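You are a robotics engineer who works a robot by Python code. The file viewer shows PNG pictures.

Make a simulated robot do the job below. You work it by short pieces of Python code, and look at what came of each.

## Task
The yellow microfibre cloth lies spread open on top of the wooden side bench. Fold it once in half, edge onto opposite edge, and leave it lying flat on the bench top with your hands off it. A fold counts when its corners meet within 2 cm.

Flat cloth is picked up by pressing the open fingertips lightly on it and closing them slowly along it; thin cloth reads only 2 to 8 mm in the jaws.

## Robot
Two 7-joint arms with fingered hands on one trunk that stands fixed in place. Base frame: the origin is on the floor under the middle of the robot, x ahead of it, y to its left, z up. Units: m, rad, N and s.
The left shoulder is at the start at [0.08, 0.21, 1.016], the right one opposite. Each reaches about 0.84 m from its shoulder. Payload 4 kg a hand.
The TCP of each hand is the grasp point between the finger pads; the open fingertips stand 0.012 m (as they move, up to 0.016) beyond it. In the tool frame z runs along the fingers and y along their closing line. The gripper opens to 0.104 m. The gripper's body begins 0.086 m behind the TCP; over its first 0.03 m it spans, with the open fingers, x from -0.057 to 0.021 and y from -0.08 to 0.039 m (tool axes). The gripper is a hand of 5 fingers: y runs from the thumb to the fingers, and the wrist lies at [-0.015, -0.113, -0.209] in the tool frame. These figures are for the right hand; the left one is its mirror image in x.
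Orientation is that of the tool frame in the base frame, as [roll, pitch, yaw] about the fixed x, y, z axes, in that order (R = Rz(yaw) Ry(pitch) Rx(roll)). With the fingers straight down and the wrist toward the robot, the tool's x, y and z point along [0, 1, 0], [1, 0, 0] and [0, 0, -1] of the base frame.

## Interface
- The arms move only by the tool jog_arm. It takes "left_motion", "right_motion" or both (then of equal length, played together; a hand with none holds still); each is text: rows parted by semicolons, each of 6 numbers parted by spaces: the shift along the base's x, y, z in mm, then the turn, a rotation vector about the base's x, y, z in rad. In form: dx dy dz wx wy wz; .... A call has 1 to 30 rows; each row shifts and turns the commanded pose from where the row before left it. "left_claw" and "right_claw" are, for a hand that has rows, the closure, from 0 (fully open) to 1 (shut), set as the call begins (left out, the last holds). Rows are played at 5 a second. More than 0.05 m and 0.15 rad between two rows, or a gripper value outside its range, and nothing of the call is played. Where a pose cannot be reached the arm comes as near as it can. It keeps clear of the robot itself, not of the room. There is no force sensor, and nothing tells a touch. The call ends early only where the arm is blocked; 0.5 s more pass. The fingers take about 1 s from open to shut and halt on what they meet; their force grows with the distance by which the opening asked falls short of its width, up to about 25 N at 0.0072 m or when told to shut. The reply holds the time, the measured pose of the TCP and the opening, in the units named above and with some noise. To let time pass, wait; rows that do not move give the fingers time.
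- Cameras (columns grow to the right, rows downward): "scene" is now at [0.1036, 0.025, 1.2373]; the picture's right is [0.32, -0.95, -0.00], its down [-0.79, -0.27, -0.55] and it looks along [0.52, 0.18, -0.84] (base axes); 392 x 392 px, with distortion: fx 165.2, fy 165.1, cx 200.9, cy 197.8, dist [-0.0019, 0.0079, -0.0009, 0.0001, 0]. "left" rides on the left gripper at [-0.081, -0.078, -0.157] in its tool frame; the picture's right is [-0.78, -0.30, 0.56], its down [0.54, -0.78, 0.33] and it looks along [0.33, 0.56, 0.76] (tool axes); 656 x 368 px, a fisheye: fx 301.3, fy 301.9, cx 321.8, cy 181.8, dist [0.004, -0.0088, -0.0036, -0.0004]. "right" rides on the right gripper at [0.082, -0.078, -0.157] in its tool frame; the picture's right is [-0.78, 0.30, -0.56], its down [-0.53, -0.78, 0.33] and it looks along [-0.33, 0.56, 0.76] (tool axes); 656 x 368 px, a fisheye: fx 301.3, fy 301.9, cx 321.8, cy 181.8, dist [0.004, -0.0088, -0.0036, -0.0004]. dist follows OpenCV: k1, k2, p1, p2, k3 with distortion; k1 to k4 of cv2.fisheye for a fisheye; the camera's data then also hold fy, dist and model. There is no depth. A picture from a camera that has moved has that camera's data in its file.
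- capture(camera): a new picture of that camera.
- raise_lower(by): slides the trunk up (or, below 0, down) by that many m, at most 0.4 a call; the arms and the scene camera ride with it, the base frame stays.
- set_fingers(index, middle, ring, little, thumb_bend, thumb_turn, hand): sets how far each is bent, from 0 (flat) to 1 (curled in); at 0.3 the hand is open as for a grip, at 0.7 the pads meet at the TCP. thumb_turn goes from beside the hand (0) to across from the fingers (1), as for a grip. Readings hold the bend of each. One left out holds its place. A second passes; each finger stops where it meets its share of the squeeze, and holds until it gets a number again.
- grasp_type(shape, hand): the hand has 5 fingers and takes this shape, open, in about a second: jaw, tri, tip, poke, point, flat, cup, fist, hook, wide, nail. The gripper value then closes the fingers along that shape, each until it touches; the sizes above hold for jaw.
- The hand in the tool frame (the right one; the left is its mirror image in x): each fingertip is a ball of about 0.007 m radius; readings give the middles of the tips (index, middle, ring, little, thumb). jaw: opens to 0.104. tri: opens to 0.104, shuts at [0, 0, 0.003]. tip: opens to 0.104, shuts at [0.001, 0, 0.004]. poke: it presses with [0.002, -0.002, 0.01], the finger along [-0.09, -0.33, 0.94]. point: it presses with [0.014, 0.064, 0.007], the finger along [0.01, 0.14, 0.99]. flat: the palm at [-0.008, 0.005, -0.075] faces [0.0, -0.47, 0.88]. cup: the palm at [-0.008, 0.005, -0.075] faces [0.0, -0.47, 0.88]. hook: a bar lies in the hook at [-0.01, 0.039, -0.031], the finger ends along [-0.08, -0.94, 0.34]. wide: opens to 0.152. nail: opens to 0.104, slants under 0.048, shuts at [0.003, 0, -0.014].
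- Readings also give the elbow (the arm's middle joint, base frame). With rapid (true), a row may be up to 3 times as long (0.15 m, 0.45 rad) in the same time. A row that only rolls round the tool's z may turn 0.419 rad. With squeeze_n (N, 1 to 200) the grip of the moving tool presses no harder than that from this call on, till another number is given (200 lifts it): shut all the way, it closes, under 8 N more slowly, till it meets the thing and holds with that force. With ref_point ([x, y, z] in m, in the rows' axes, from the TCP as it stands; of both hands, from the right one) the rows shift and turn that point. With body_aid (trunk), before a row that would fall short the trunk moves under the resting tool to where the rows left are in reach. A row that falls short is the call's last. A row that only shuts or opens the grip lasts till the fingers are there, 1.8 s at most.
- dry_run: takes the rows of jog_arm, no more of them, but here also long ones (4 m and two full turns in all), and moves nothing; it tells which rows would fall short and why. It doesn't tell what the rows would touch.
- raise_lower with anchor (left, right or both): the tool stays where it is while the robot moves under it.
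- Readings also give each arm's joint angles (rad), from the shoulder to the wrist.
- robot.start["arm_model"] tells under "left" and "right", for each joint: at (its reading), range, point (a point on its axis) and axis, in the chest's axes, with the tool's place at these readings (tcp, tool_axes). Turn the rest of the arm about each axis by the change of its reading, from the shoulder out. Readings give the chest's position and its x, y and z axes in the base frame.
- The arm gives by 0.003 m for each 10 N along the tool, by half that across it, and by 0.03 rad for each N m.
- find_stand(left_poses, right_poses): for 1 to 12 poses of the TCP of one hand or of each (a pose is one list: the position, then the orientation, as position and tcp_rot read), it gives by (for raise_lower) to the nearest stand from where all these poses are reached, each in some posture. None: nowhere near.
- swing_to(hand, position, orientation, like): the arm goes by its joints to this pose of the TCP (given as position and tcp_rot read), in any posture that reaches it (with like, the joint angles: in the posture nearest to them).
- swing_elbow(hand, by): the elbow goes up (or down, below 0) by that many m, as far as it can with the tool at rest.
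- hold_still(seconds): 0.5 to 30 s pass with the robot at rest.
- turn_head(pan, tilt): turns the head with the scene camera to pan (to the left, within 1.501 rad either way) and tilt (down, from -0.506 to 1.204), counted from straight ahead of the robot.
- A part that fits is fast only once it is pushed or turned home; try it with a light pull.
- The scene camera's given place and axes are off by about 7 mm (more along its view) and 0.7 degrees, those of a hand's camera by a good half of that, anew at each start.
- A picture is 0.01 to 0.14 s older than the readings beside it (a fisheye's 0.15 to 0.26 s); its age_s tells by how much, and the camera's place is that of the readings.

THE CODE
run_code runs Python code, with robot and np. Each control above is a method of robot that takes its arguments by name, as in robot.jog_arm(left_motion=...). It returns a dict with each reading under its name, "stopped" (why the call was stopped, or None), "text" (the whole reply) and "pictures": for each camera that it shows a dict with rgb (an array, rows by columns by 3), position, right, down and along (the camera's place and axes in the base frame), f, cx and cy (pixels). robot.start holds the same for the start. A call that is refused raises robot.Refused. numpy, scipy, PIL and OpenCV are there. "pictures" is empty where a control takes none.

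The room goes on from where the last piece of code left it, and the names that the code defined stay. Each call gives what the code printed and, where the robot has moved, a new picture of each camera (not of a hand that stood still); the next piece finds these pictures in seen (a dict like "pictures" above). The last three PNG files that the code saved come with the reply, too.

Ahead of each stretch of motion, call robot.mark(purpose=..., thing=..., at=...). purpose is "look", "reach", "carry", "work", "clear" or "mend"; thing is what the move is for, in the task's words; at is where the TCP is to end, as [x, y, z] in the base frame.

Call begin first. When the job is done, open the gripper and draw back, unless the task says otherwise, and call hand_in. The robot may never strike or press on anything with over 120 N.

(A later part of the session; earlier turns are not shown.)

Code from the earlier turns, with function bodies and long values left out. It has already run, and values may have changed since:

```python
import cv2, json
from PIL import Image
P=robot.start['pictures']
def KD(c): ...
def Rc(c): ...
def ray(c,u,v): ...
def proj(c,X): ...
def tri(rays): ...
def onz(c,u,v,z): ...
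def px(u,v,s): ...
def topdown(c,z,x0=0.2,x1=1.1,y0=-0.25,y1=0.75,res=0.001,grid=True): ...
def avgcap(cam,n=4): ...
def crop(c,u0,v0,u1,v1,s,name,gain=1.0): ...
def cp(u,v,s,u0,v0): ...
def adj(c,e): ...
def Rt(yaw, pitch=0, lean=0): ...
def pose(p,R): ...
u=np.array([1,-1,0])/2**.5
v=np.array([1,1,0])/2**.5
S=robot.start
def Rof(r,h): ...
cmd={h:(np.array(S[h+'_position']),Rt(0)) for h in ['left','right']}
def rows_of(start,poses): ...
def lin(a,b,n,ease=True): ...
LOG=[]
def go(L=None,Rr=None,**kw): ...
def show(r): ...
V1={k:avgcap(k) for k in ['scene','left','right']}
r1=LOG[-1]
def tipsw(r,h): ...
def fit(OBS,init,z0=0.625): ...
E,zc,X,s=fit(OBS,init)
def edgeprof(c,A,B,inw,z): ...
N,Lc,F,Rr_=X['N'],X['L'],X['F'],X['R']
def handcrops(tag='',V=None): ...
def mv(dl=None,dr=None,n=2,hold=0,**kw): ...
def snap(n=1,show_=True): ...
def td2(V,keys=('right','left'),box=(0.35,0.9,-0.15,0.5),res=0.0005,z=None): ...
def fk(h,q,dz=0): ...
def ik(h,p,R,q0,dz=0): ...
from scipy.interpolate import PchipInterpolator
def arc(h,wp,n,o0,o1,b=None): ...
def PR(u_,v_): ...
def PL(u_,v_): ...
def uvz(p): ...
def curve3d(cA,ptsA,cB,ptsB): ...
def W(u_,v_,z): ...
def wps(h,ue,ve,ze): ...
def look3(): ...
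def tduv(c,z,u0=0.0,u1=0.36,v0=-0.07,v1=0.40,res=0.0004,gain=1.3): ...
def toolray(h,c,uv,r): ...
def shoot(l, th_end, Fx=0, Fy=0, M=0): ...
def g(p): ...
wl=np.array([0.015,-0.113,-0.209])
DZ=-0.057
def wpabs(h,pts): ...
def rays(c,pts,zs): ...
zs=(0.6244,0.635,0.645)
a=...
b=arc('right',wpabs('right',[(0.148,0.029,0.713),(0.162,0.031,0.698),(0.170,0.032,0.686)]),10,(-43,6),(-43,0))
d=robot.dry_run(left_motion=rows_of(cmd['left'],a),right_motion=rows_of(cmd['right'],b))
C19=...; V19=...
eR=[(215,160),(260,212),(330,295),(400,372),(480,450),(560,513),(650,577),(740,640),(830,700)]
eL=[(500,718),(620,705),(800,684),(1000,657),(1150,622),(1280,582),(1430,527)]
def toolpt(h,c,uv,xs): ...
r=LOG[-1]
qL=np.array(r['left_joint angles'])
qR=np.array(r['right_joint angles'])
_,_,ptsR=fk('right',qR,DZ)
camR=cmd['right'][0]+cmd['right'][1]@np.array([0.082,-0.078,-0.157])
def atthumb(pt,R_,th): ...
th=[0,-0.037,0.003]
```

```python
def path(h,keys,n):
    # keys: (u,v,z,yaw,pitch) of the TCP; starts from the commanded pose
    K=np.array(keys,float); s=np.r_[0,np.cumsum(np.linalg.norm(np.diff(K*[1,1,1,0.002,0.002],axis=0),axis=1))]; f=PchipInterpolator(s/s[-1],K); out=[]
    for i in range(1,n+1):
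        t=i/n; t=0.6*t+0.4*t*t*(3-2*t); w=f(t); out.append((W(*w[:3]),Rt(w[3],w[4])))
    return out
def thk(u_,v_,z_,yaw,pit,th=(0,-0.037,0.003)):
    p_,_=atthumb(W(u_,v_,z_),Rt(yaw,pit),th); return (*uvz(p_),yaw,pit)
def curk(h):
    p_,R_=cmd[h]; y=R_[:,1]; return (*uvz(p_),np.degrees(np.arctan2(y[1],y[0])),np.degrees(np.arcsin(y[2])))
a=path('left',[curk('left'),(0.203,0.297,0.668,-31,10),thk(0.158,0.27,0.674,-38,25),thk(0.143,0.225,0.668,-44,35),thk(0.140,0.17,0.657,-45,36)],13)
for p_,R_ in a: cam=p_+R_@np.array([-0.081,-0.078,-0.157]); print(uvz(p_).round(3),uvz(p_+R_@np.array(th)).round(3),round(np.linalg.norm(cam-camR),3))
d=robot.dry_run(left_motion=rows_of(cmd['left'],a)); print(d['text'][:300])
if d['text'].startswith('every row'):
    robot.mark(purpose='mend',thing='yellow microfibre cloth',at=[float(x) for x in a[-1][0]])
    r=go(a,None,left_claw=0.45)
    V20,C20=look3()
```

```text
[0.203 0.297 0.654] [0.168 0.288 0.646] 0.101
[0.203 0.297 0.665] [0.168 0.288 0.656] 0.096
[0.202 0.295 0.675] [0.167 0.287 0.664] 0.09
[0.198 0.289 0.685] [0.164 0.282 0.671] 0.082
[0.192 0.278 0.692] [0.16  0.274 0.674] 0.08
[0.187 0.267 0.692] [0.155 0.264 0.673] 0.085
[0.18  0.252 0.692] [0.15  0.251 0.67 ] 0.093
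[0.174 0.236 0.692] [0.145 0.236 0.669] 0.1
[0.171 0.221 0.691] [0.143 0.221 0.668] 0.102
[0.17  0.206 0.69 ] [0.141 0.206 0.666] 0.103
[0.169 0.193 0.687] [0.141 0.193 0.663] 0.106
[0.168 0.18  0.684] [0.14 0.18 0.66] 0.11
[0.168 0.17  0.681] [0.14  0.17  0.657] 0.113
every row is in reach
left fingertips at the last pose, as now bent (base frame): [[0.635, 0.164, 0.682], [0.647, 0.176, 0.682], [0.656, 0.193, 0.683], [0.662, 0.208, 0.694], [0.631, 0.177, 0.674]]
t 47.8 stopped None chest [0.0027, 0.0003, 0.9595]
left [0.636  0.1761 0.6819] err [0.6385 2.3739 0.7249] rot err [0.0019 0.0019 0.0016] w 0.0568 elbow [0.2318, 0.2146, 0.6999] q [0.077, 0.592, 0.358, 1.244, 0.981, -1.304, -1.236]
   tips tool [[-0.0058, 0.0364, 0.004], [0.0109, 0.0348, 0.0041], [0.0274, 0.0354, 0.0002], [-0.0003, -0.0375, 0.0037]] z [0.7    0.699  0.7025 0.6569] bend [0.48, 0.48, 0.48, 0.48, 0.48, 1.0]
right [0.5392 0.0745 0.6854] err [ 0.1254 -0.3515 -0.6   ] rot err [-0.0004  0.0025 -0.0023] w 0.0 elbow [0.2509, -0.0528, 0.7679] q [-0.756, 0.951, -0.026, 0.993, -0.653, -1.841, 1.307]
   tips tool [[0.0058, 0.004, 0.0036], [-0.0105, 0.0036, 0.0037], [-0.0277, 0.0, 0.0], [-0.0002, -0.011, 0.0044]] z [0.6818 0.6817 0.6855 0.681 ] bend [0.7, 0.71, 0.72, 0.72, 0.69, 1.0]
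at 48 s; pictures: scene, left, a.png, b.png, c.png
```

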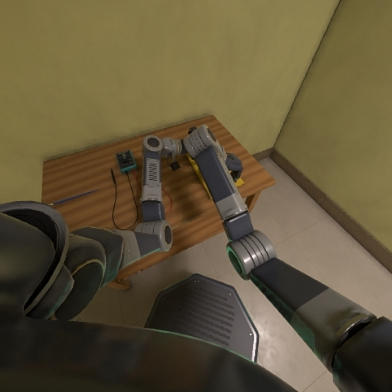

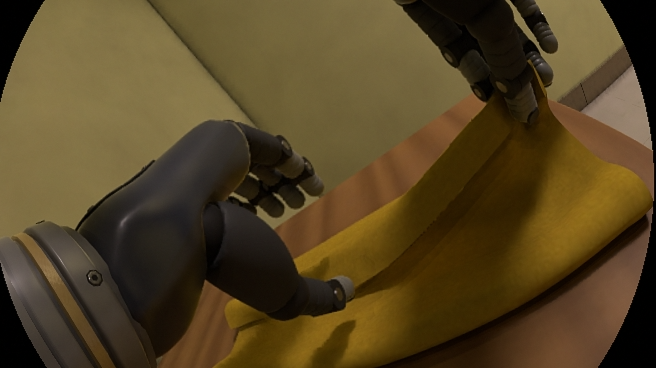

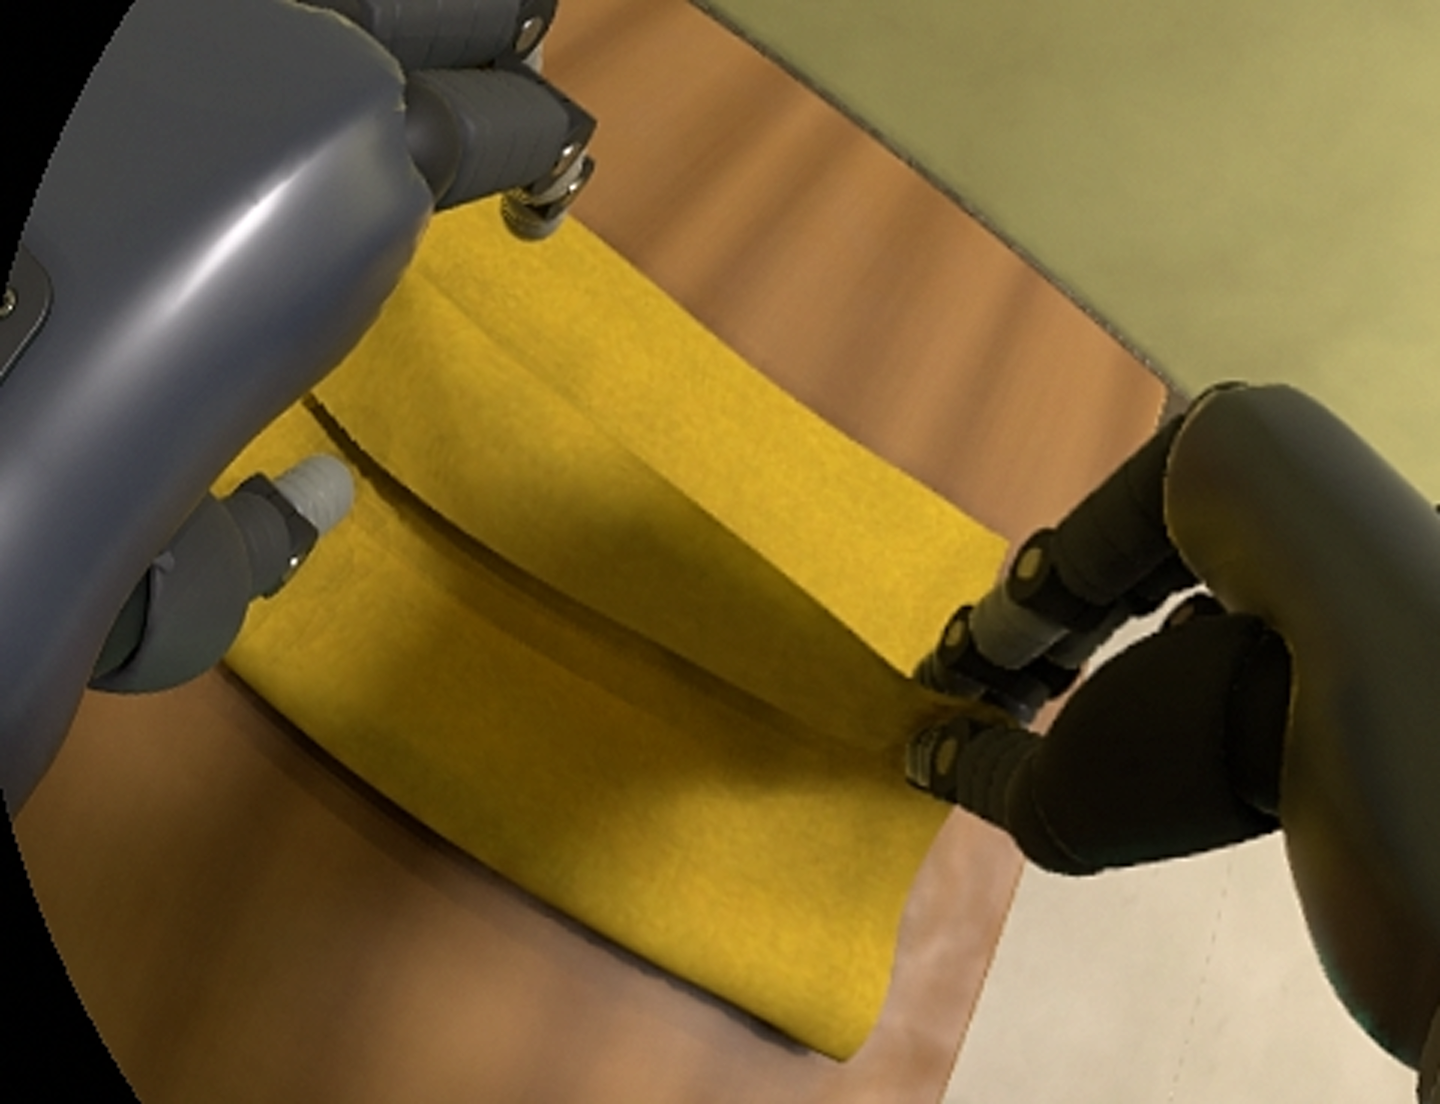

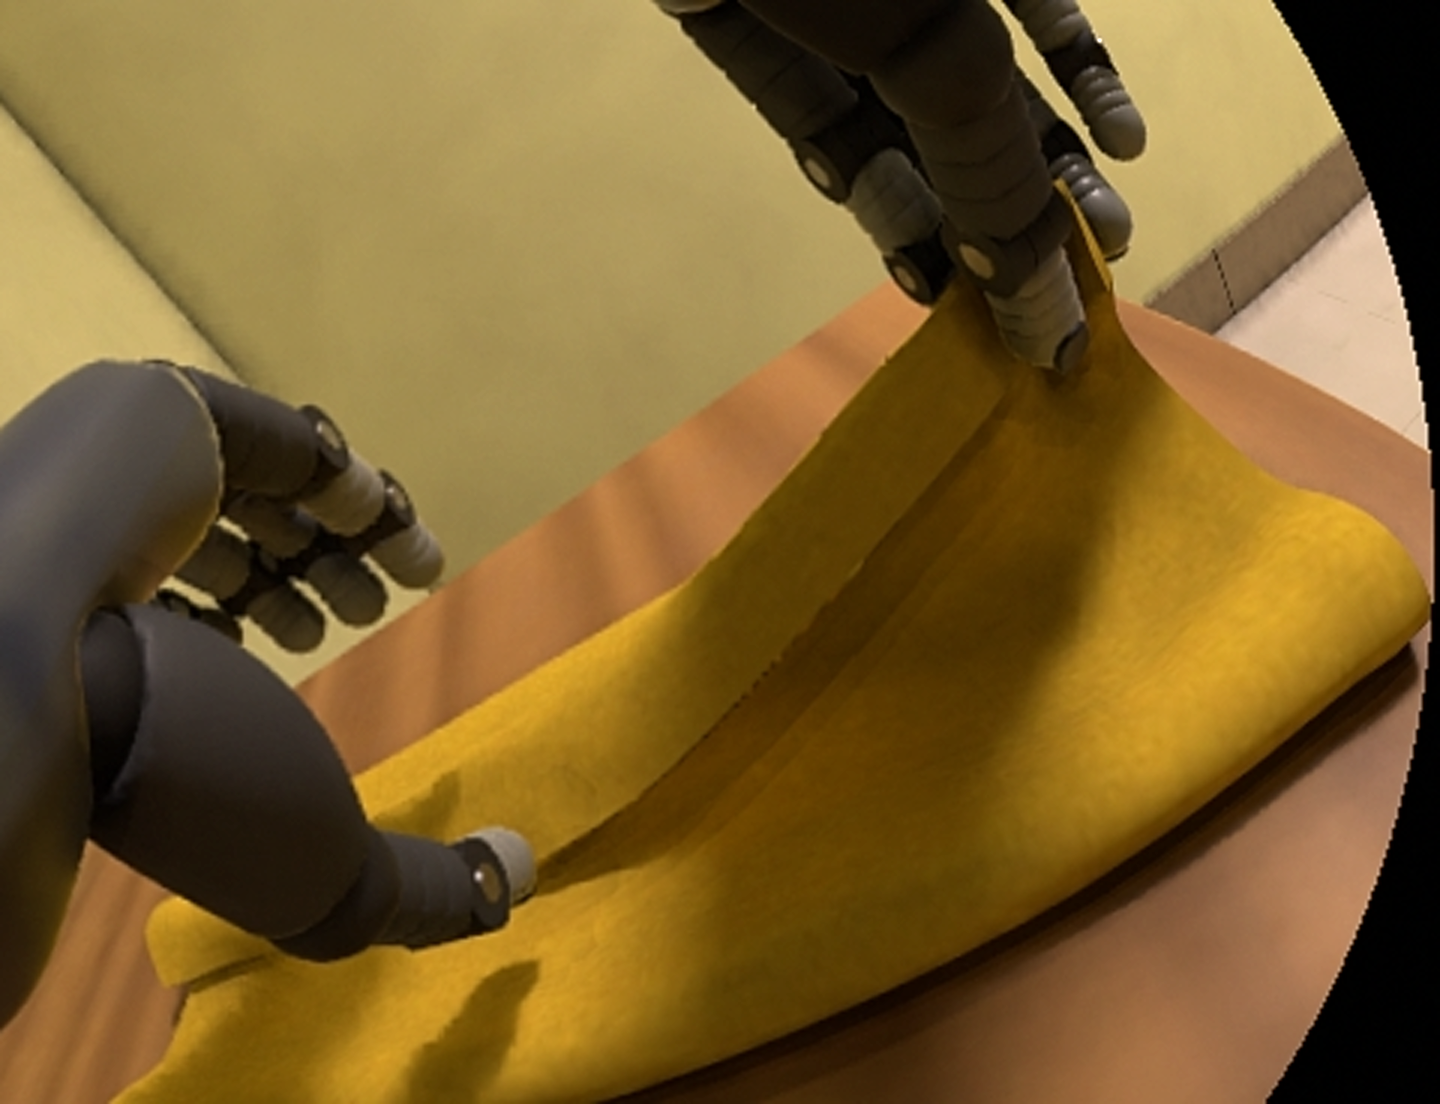

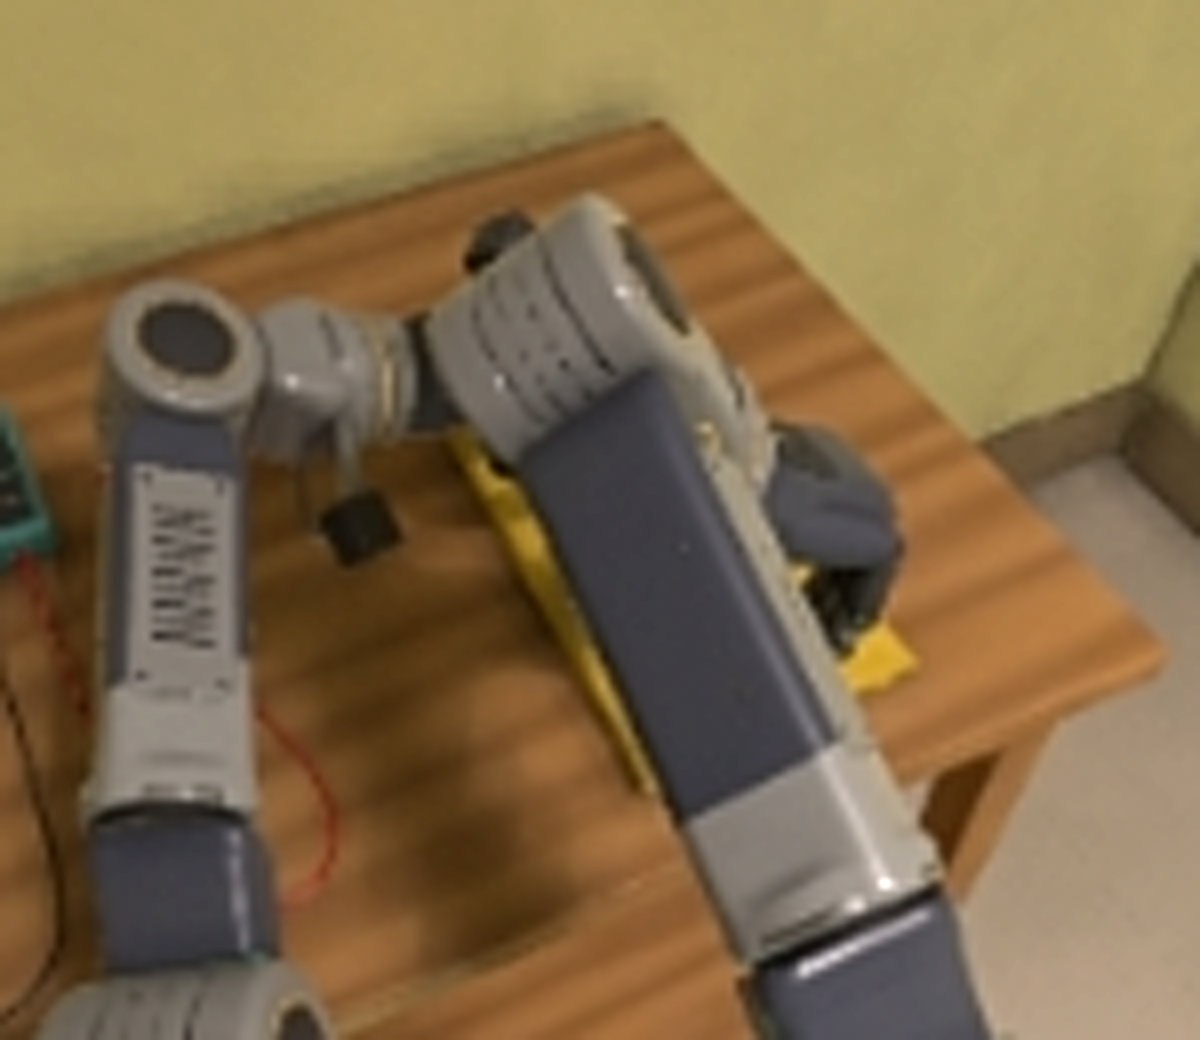

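```python
eR=[(315,395),(370,460),(440,518),(520,568),(600,610),(700,668),(800,715),(880,752)]
eL=[(470,895),(540,862),(600,825),(640,798),(700,738),(770,668),(860,565),(930,487),(1005,393)]
print('edge'); curve3d(C20['right'],[PR(*p_) for p_ in eR],C20['left'],[PL(*p_) for p_ in eL])
r=LOG[-1]
for h in ['left','right']: print(h,[uvz(t_).round(3).tolist() for t_ in tipsw(r,h)],'cam',uvz(C20[h]['position']))
print('check thumbs',(proj(C20['right'],tipsw(r,'left')[[0,4]])*3+1).round(),((proj(C20['left'],tipsw(r,'right')[[3,4]])-[176,0])*3+1).round())
# dense depth of the layer by plane sweep
def gray(c):
    g=c['rgb'].astype(np.float32)[...,:2].mean(2); g=np.log(g+3); return cv2.GaussianBlur(g,(0,0),0.8)
def sweep(cA,cB,us,vs,zs_,win=9):
    Vv,Uu=np.meshgrid(vs,us); sc=[]
    gA,gB=gray(cA),gray(cB)
    for z in zs_:
        pts=N+Uu[...,None]*u+Vv[...,None]*v; pts[...,2]=z; ims=[]
        for c,g in [(cA,gA),(cB,gB)]:
            uv=proj(c,pts.reshape(-1,3)).reshape(Uu.shape+(2,)).astype(np.float32); im=cv2.remap(g,uv[...,0],uv[...,1],cv2.INTER_LINEAR); ims.append(im-cv2.GaussianBlur(im,(0,0),4))
        f=lambda x:cv2.GaussianBlur(x,(0,0),win); sc.append(f(ims[0]*ims[1])/np.sqrt(f(ims[0]**2)*f(ims[1]**2)+1e-12))
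    sc=np.array(sc); return zs_[sc.argmax(0)],sc.max(0)
us=np.arange(0.09,0.22,0.001); vs=np.arange(0.0,0.22,0.001)
Z,Sx=sweep(C20['right'],C20['left'],us,vs,np.arange(0.62,0.70,0.001),win=5)
print('v:',vs[20:200:15].round(3))
for i in range(10,115,10): print(f'u{us[i]:.2f}',' '.join(f'{Z[i,j]:.3f}({Sx[i,j]:.1f})' for j in range(20,200,15)))
crop(C20['left'],320,70,560,330,5,'b.png',2.0)
```

```text
edge
[[0.165, 0.197, 0.629]]
[[0.159, 0.172, 0.635]]
[[0.157, 0.148, 0.639]]
[[0.155, 0.125, 0.648]]
[[0.156, 0.105, 0.654]]
[[0.154, 0.081, 0.664]]
[[0.155, 0.058, 0.67]]
[]
left [[0.199, 0.166, 0.7], [0.198, 0.183, 0.699], [0.196, 0.2, 0.702], [0.191, 0.215, 0.714], [0.139, 0.172, 0.657]] cam [0.0133 0.0883 0.7582]
right [[0.174, 0.038, 0.682], [0.174, 0.021, 0.682], [0.171, 0.004, 0.685], [0.173, -0.011, 0.698], [0.159, 0.031, 0.681]] cam [0.088  0.111  0.8439]
check thumbs [[527. 198.]
 [312. 488.]] [[1107.  135.]
 [1028.  330.]]
v: [0.02  0.035 0.05  0.065 0.08  0.095 0.11  0.125 0.14  0.155 0.17  0.185]
u0.10 0.624(0.9) 0.623(1.0) 0.623(1.0) 0.623(1.0) 0.622(1.0) 0.623(0.9) 0.624(1.0) 0.624(1.0) 0.624(0.8) 0.669(0.5) 0.620(0.6) 0.644(0.2)
u0.11 0.624(0.9) 0.623(1.0) 0.623(0.9) 0.623(0.9) 0.622(0.9) 0.623(0.8) 0.624(0.9) 0.624(0.9) 0.624(0.9) 0.643(0.5) 0.645(0.5) 0.699(0.3)
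u0.12 0.635(0.7) 0.636(0.6) 0.631(0.7) 0.630(0.6) 0.634(0.6) 0.634(0.6) 0.634(0.7) 0.633(0.7) 0.633(0.7) 0.632(0.6) 0.643(0.7) 0.699(0.2)
u0.13 0.633(0.5) 0.630(0.5) 0.628(0.9) 0.628(0.9) 0.629(0.8) 0.631(0.5) 0.631(0.6) 0.631(0.7) 0.629(0.9) 0.671(0.7) 0.672(0.5) 0.696(0.4)
u0.14 0.631(0.7) 0.628(0.9) 0.626(0.9) 0.626(0.9) 0.626(0.7) 0.646(0.4) 0.627(0.5) 0.691(0.5) 0.628(0.8) 0.625(0.8) 0.689(0.4) 0.625(0.6)
u0.15 0.633(0.8) 0.630(0.9) 0.627(0.9) 0.625(0.7) 0.662(0.4) 0.646(0.4) 0.651(0.6) 0.647(0.6) 0.691(0.4) 0.623(0.8) 0.625(0.8) 0.624(0.5)
u0.16 0.636(0.5) 0.636(0.8) 0.624(0.7) 0.670(0.5) 0.627(0.4) 0.659(0.5) 0.653(0.5) 0.633(0.5) 0.627(0.6) 0.637(0.7) 0.634(0.6) 0.652(0.7)
u0.17 0.656(0.4) 0.636(0.5) 0.690(0.6) 0.620(0.5) 0.674(0.4) 0.669(0.5) 0.665(0.7) 0.668(0.5) 0.656(0.5) 0.638(0.7) 0.635(0.7) 0.650(0.5)
u0.18 0.663(0.6) 0.672(0.4) 0.692(0.7) 0.684(0.5) 0.676(0.3) 0.635(0.4) 0.631(0.6) 0.664(0.5) 0.662(0.7) 0.653(0.6) 0.650(0.7) 0.646(0.5)
u0.19 0.663(0.4) 0.661(0.7) 0.687(0.7) 0.640(0.4) 0.622(0.3) 0.620(0.6) 0.628(0.5) 0.657(0.4) 0.662(0.8) 0.662(0.8) 0.661(0.8) 0.643(0.7)
u0.20 0.626(0.4) 0.656(0.7) 0.699(0.7) 0.641(0.4) 0.627(0.4) 0.621(0.4) 0.664(0.4) 0.657(0.4) 0.662(0.4) 0.692(0.7) 0.692(0.5) 0.646(0.7)
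at 48 s; pictures: b.png
```

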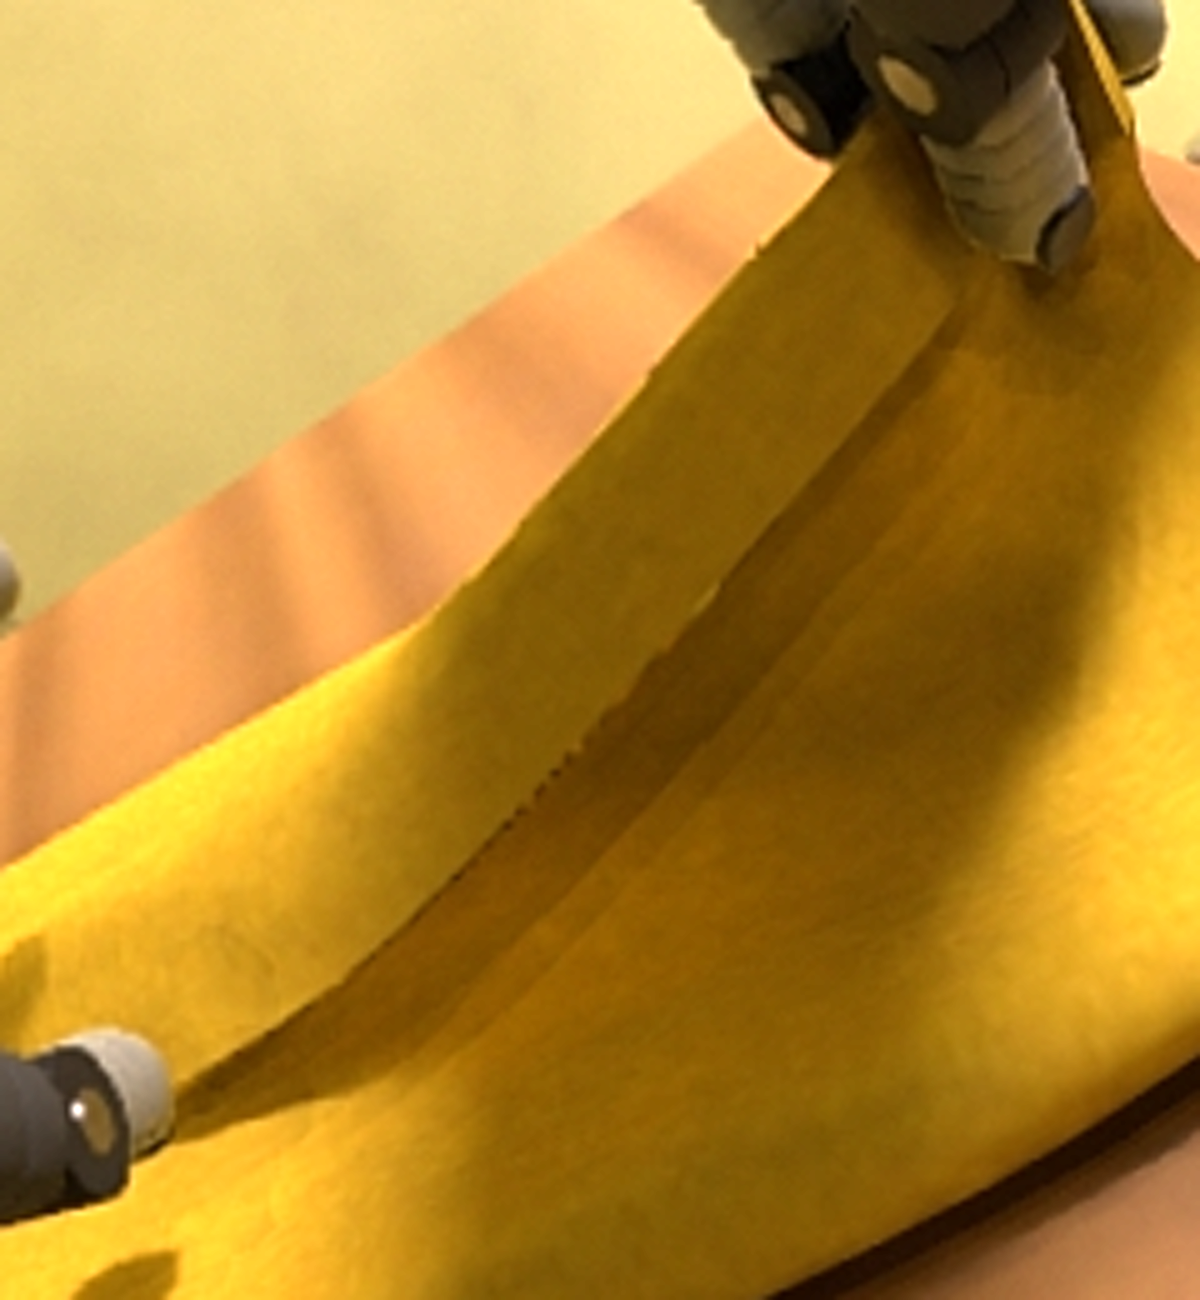

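```python
a=path('left',[curk('left'),thk(0.137,0.135,0.648,-50,36),thk(0.143,0.110,0.640,-53,36),thk(0.158,0.107,0.640,-54,36),thk(0.173,0.107,0.643,-54,36)],9)
for p_,R_ in a: cam=p_+R_@np.array([-0.081,-0.078,-0.157]); print(uvz(p_+R_@np.array(th)).round(3),uvz(cam).round(3),uvz(p_+R_@wl).round(3))
d=robot.dry_run(left_motion=rows_of(cmd['left'],a)); print(d['text'][:300])
if d['text'].startswith('every row'):
    robot.mark(purpose='mend',thing='yellow microfibre cloth',at=[float(x) for x in a[-1][0]])
    r=go(a,None)
    V21,C21=look3(); print([uvz(t_).round(3).tolist() for t_ in tipsw(r,'left')])
```

```text
[0.138 0.163 0.655] [0.01  0.084 0.761] [-0.047  0.181  0.782]
[0.137 0.154 0.653] [0.007 0.078 0.758] [-0.048  0.177  0.78 ]
[0.137 0.143 0.65 ] [0.005 0.071 0.756] [-0.048  0.171  0.777]
[0.137 0.132 0.647] [0.003 0.063 0.752] [-0.047  0.164  0.774]
[0.139 0.118 0.642] [0.003 0.053 0.748] [-0.044  0.156  0.769]
[0.143 0.11  0.64 ] [0.006 0.047 0.745] [-0.039  0.151  0.767]
[0.155 0.107 0.64 ] [0.017 0.047 0.745] [-0.027  0.151  0.767]
[0.165 0.107 0.641] [0.027 0.047 0.746] [-0.016  0.151  0.768]
[0.173 0.107 0.643] [0.035 0.047 0.748] [-0.008  0.151  0.77 ]
every row is in reach
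left fingertips at the last pose, as now bent (base frame): [[0.625, 0.074, 0.687], [0.638, 0.084, 0.687], [0.651, 0.096, 0.691], [0.66, 0.108, 0.702], [0.594, 0.126, 0.645]]
t 50.0 stopped None chest [0.0027, 0.0001, 0.9595]
left [0.6116 0.1042 0.6694] err [0.813  1.227  2.2249] rot err [-0.0001  0.0048 -0.0013] w 0.0573 elbow [0.2183, 0.201, 0.6934] q [-0.017, 0.543, 0.311, 1.26, 1.035, -1.312, -1.262]
   tips tool [[-0.0058, 0.0364, 0.004], [0.0109, 0.0348, 0.0041], [0.0274, 0.0354, 0.0002], [-0.0003, -0.0375, 0.0037]] z [0.6875 0.6864 0.6899 0.6444] bend [0.48, 0.48, 0.48, 0.48, 0.48, 1.0]
right [0.5392 0.0745 0.6854] err [ 0.1254 -0.3515 -0.6   ] rot err [-0.0004  0.0025 -0.0023] w 0.0 elbow [0.2509, -0.0528, 0.7679] q [-0.756, 0.951, -0.026, 0.993, -0.653, -1.841, 1.307]
   tips tool [[0.0058, 0.004, 0.0036], [-0.0105, 0.0036, 0.0037], [-0.0277, 0.0, 0.0], [-0.0002, -0.011, 0.0044]] z [0.6818 0.6817 0.6855 0.681 ] bend [0.7, 0.71, 0.72, 0.72, 0.69, 1.0]
[[0.231, 0.093, 0.687], [0.232, 0.11, 0.686], [0.233, 0.127, 0.69], [0.232, 0.143, 0.701], [0.173, 0.108, 0.644]]
at 50 s; pictures: scene, left, a.png, b.png, c.png
```

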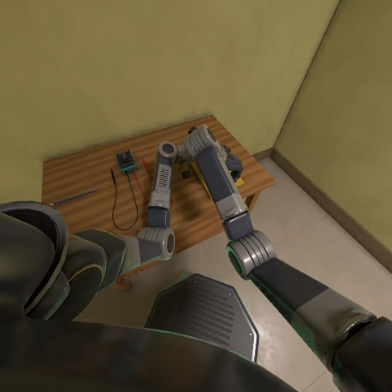

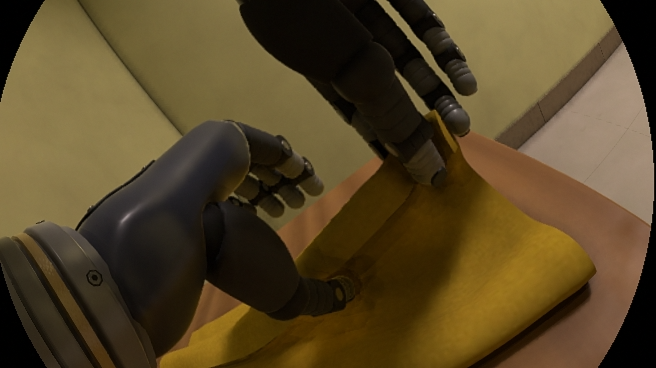

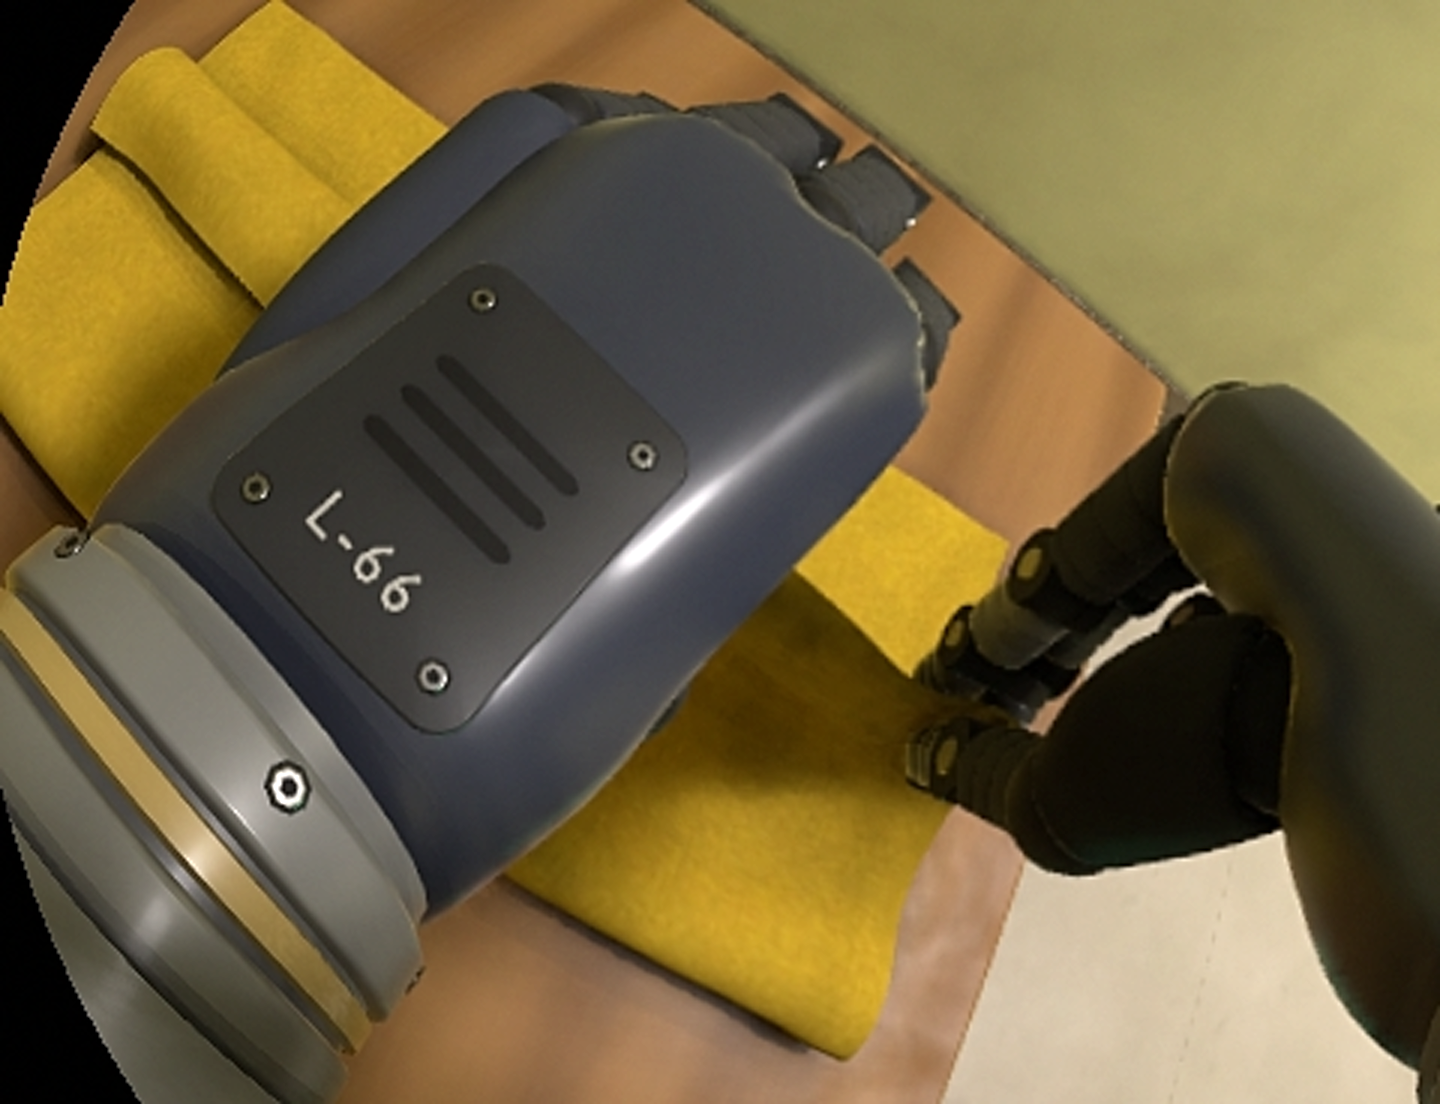

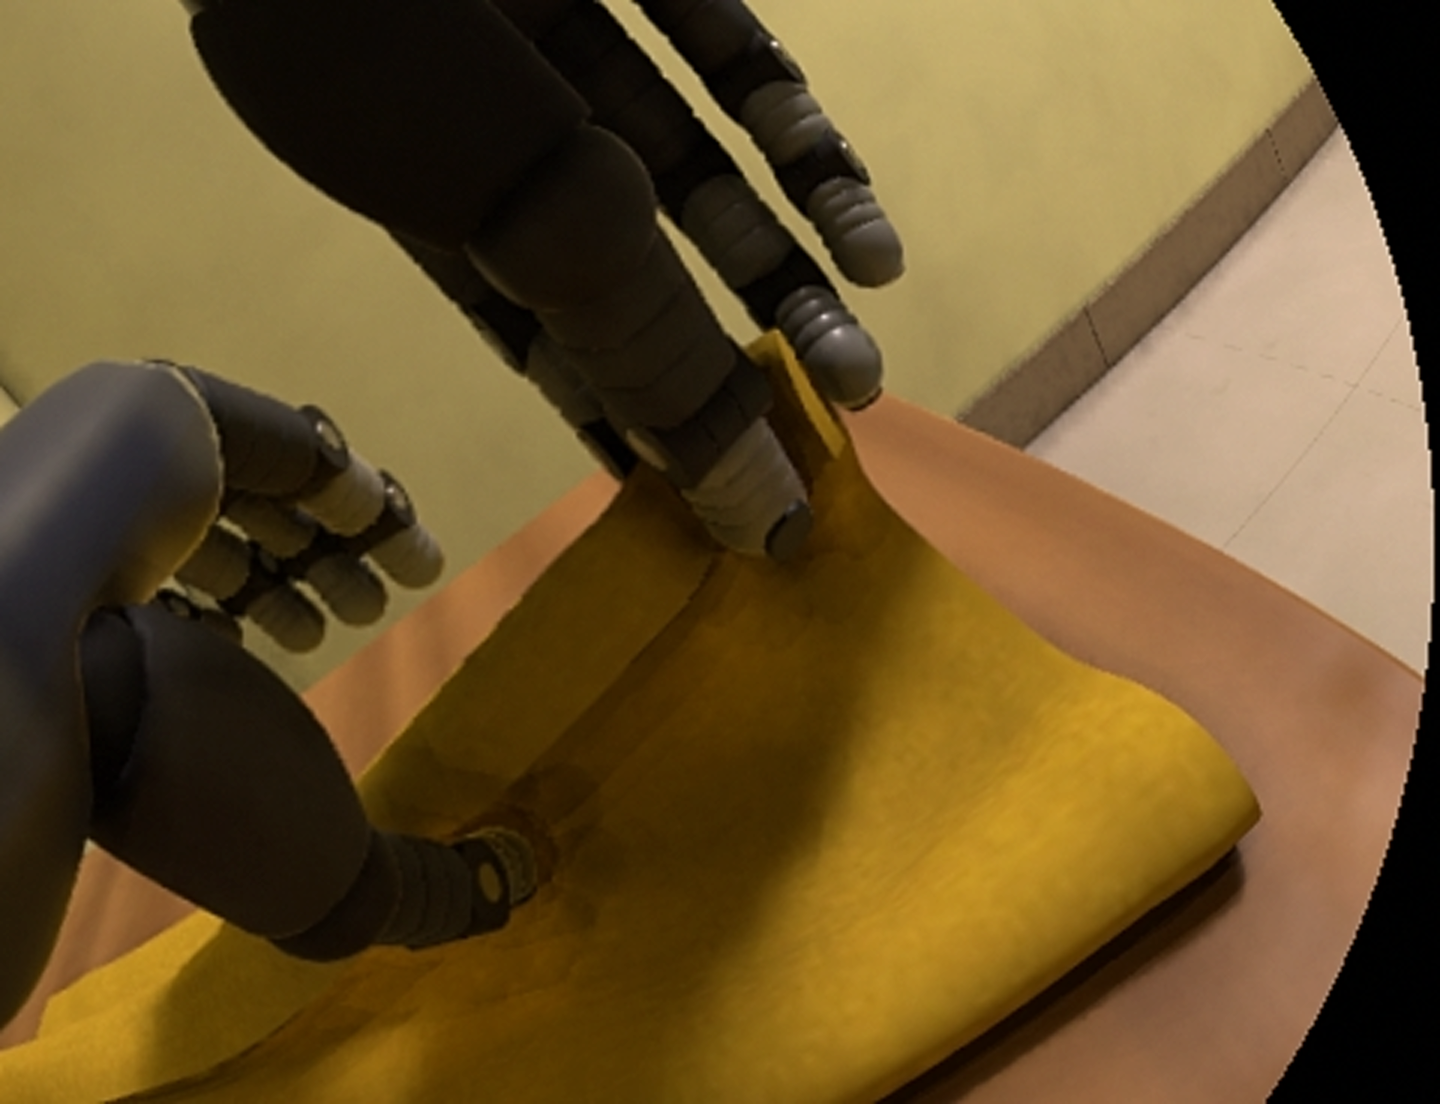

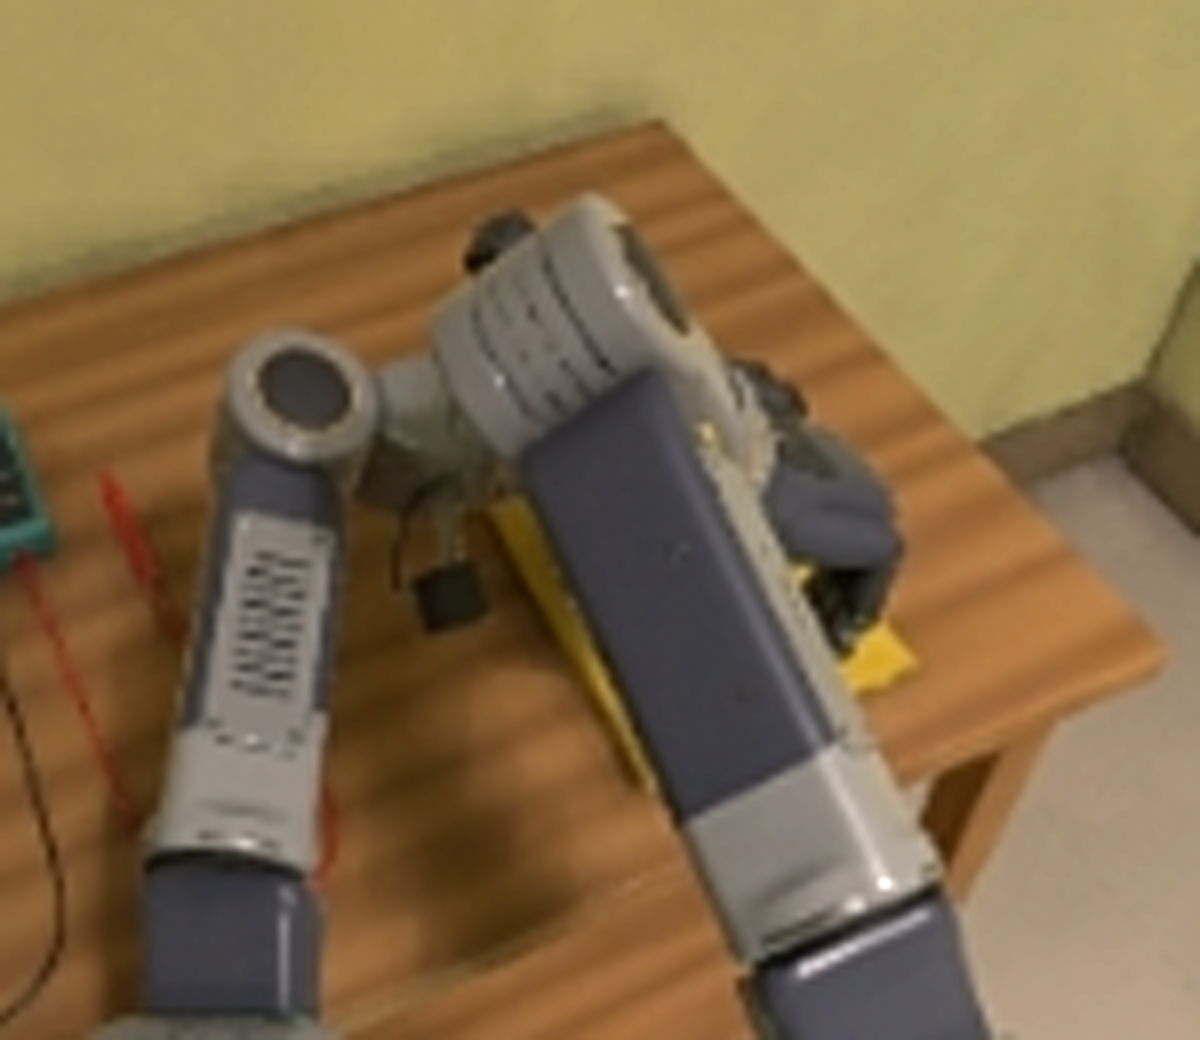

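```python
a=path('left',[curk('left'),thk(0.180,0.128,0.650,-53,36),thk(0.192,0.165,0.654,-48,36),thk(0.204,0.205,0.653,-42,36)],9)
d=robot.dry_run(left_motion=rows_of(cmd['left'],a)); print(d['text'][:300])
if d['text'].startswith('every row'):
    robot.mark(purpose='mend',thing='yellow microfibre cloth',at=[float(x) for x in a[-1][0]])
    r=go(a,None)
    V22,C22=look3(); print([uvz(t_).round(3).tolist() for t_ in tipsw(r,'left')])
```

```text
every row is in reach
left fingertips at the last pose, as now bent (base frame): [[0.726, 0.129, 0.697], [0.737, 0.142, 0.697], [0.747, 0.156, 0.701], [0.754, 0.17, 0.712], [0.686, 0.173, 0.655]]
t 52.4 stopped None chest [0.0028, 0.0002, 0.9595]
left [0.7074 0.1537 0.6777] err [ 1.0197 -0.5898  0.5249] rot err [-0.     -0.003   0.0002] w 0.0573 elbow [0.2771, 0.2133, 0.7317] q [0.049, 0.77, 0.326, 0.941, 0.955, -1.108, -1.293]
   tips tool [[-0.0058, 0.0364, 0.004], [0.0109, 0.0348, 0.0041], [0.0274, 0.0354, 0.0002], [-0.0003, -0.0375, 0.0037]] z [0.6959 0.6949 0.6985 0.6526] bend [0.48, 0.48, 0.48, 0.48, 0.48, 1.0]
right [0.5391 0.0745 0.6854] err [ 0.0254 -0.3515 -0.6   ] rot err [-0.0004  0.0025 -0.0023] w 0.0 elbow [0.2509, -0.0528, 0.7679] q [-0.756, 0.951, -0.026, 0.995, -0.653, -1.841, 1.307]
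   tips tool [[0.0058, 0.004, 0.0036], [-0.0105, 0.0036, 0.0037], [-0.0277, 0.0, 0.0], [-0.0002, -0.011, 0.0044]] z [0.6818 0.6817 0.6855 0.681 ] bend [0.7, 0.71, 0.72, 0.72, 0.69, 1.0]
[[0.265, 0.203, 0.696], [0.263, 0.219, 0.695], [0.261, 0.236, 0.698], [0.255, 0.251, 0.71], [0.205, 0.205, 0.653]]
at 53 s; pictures: scene, left, a.png, b.png, c.png
```

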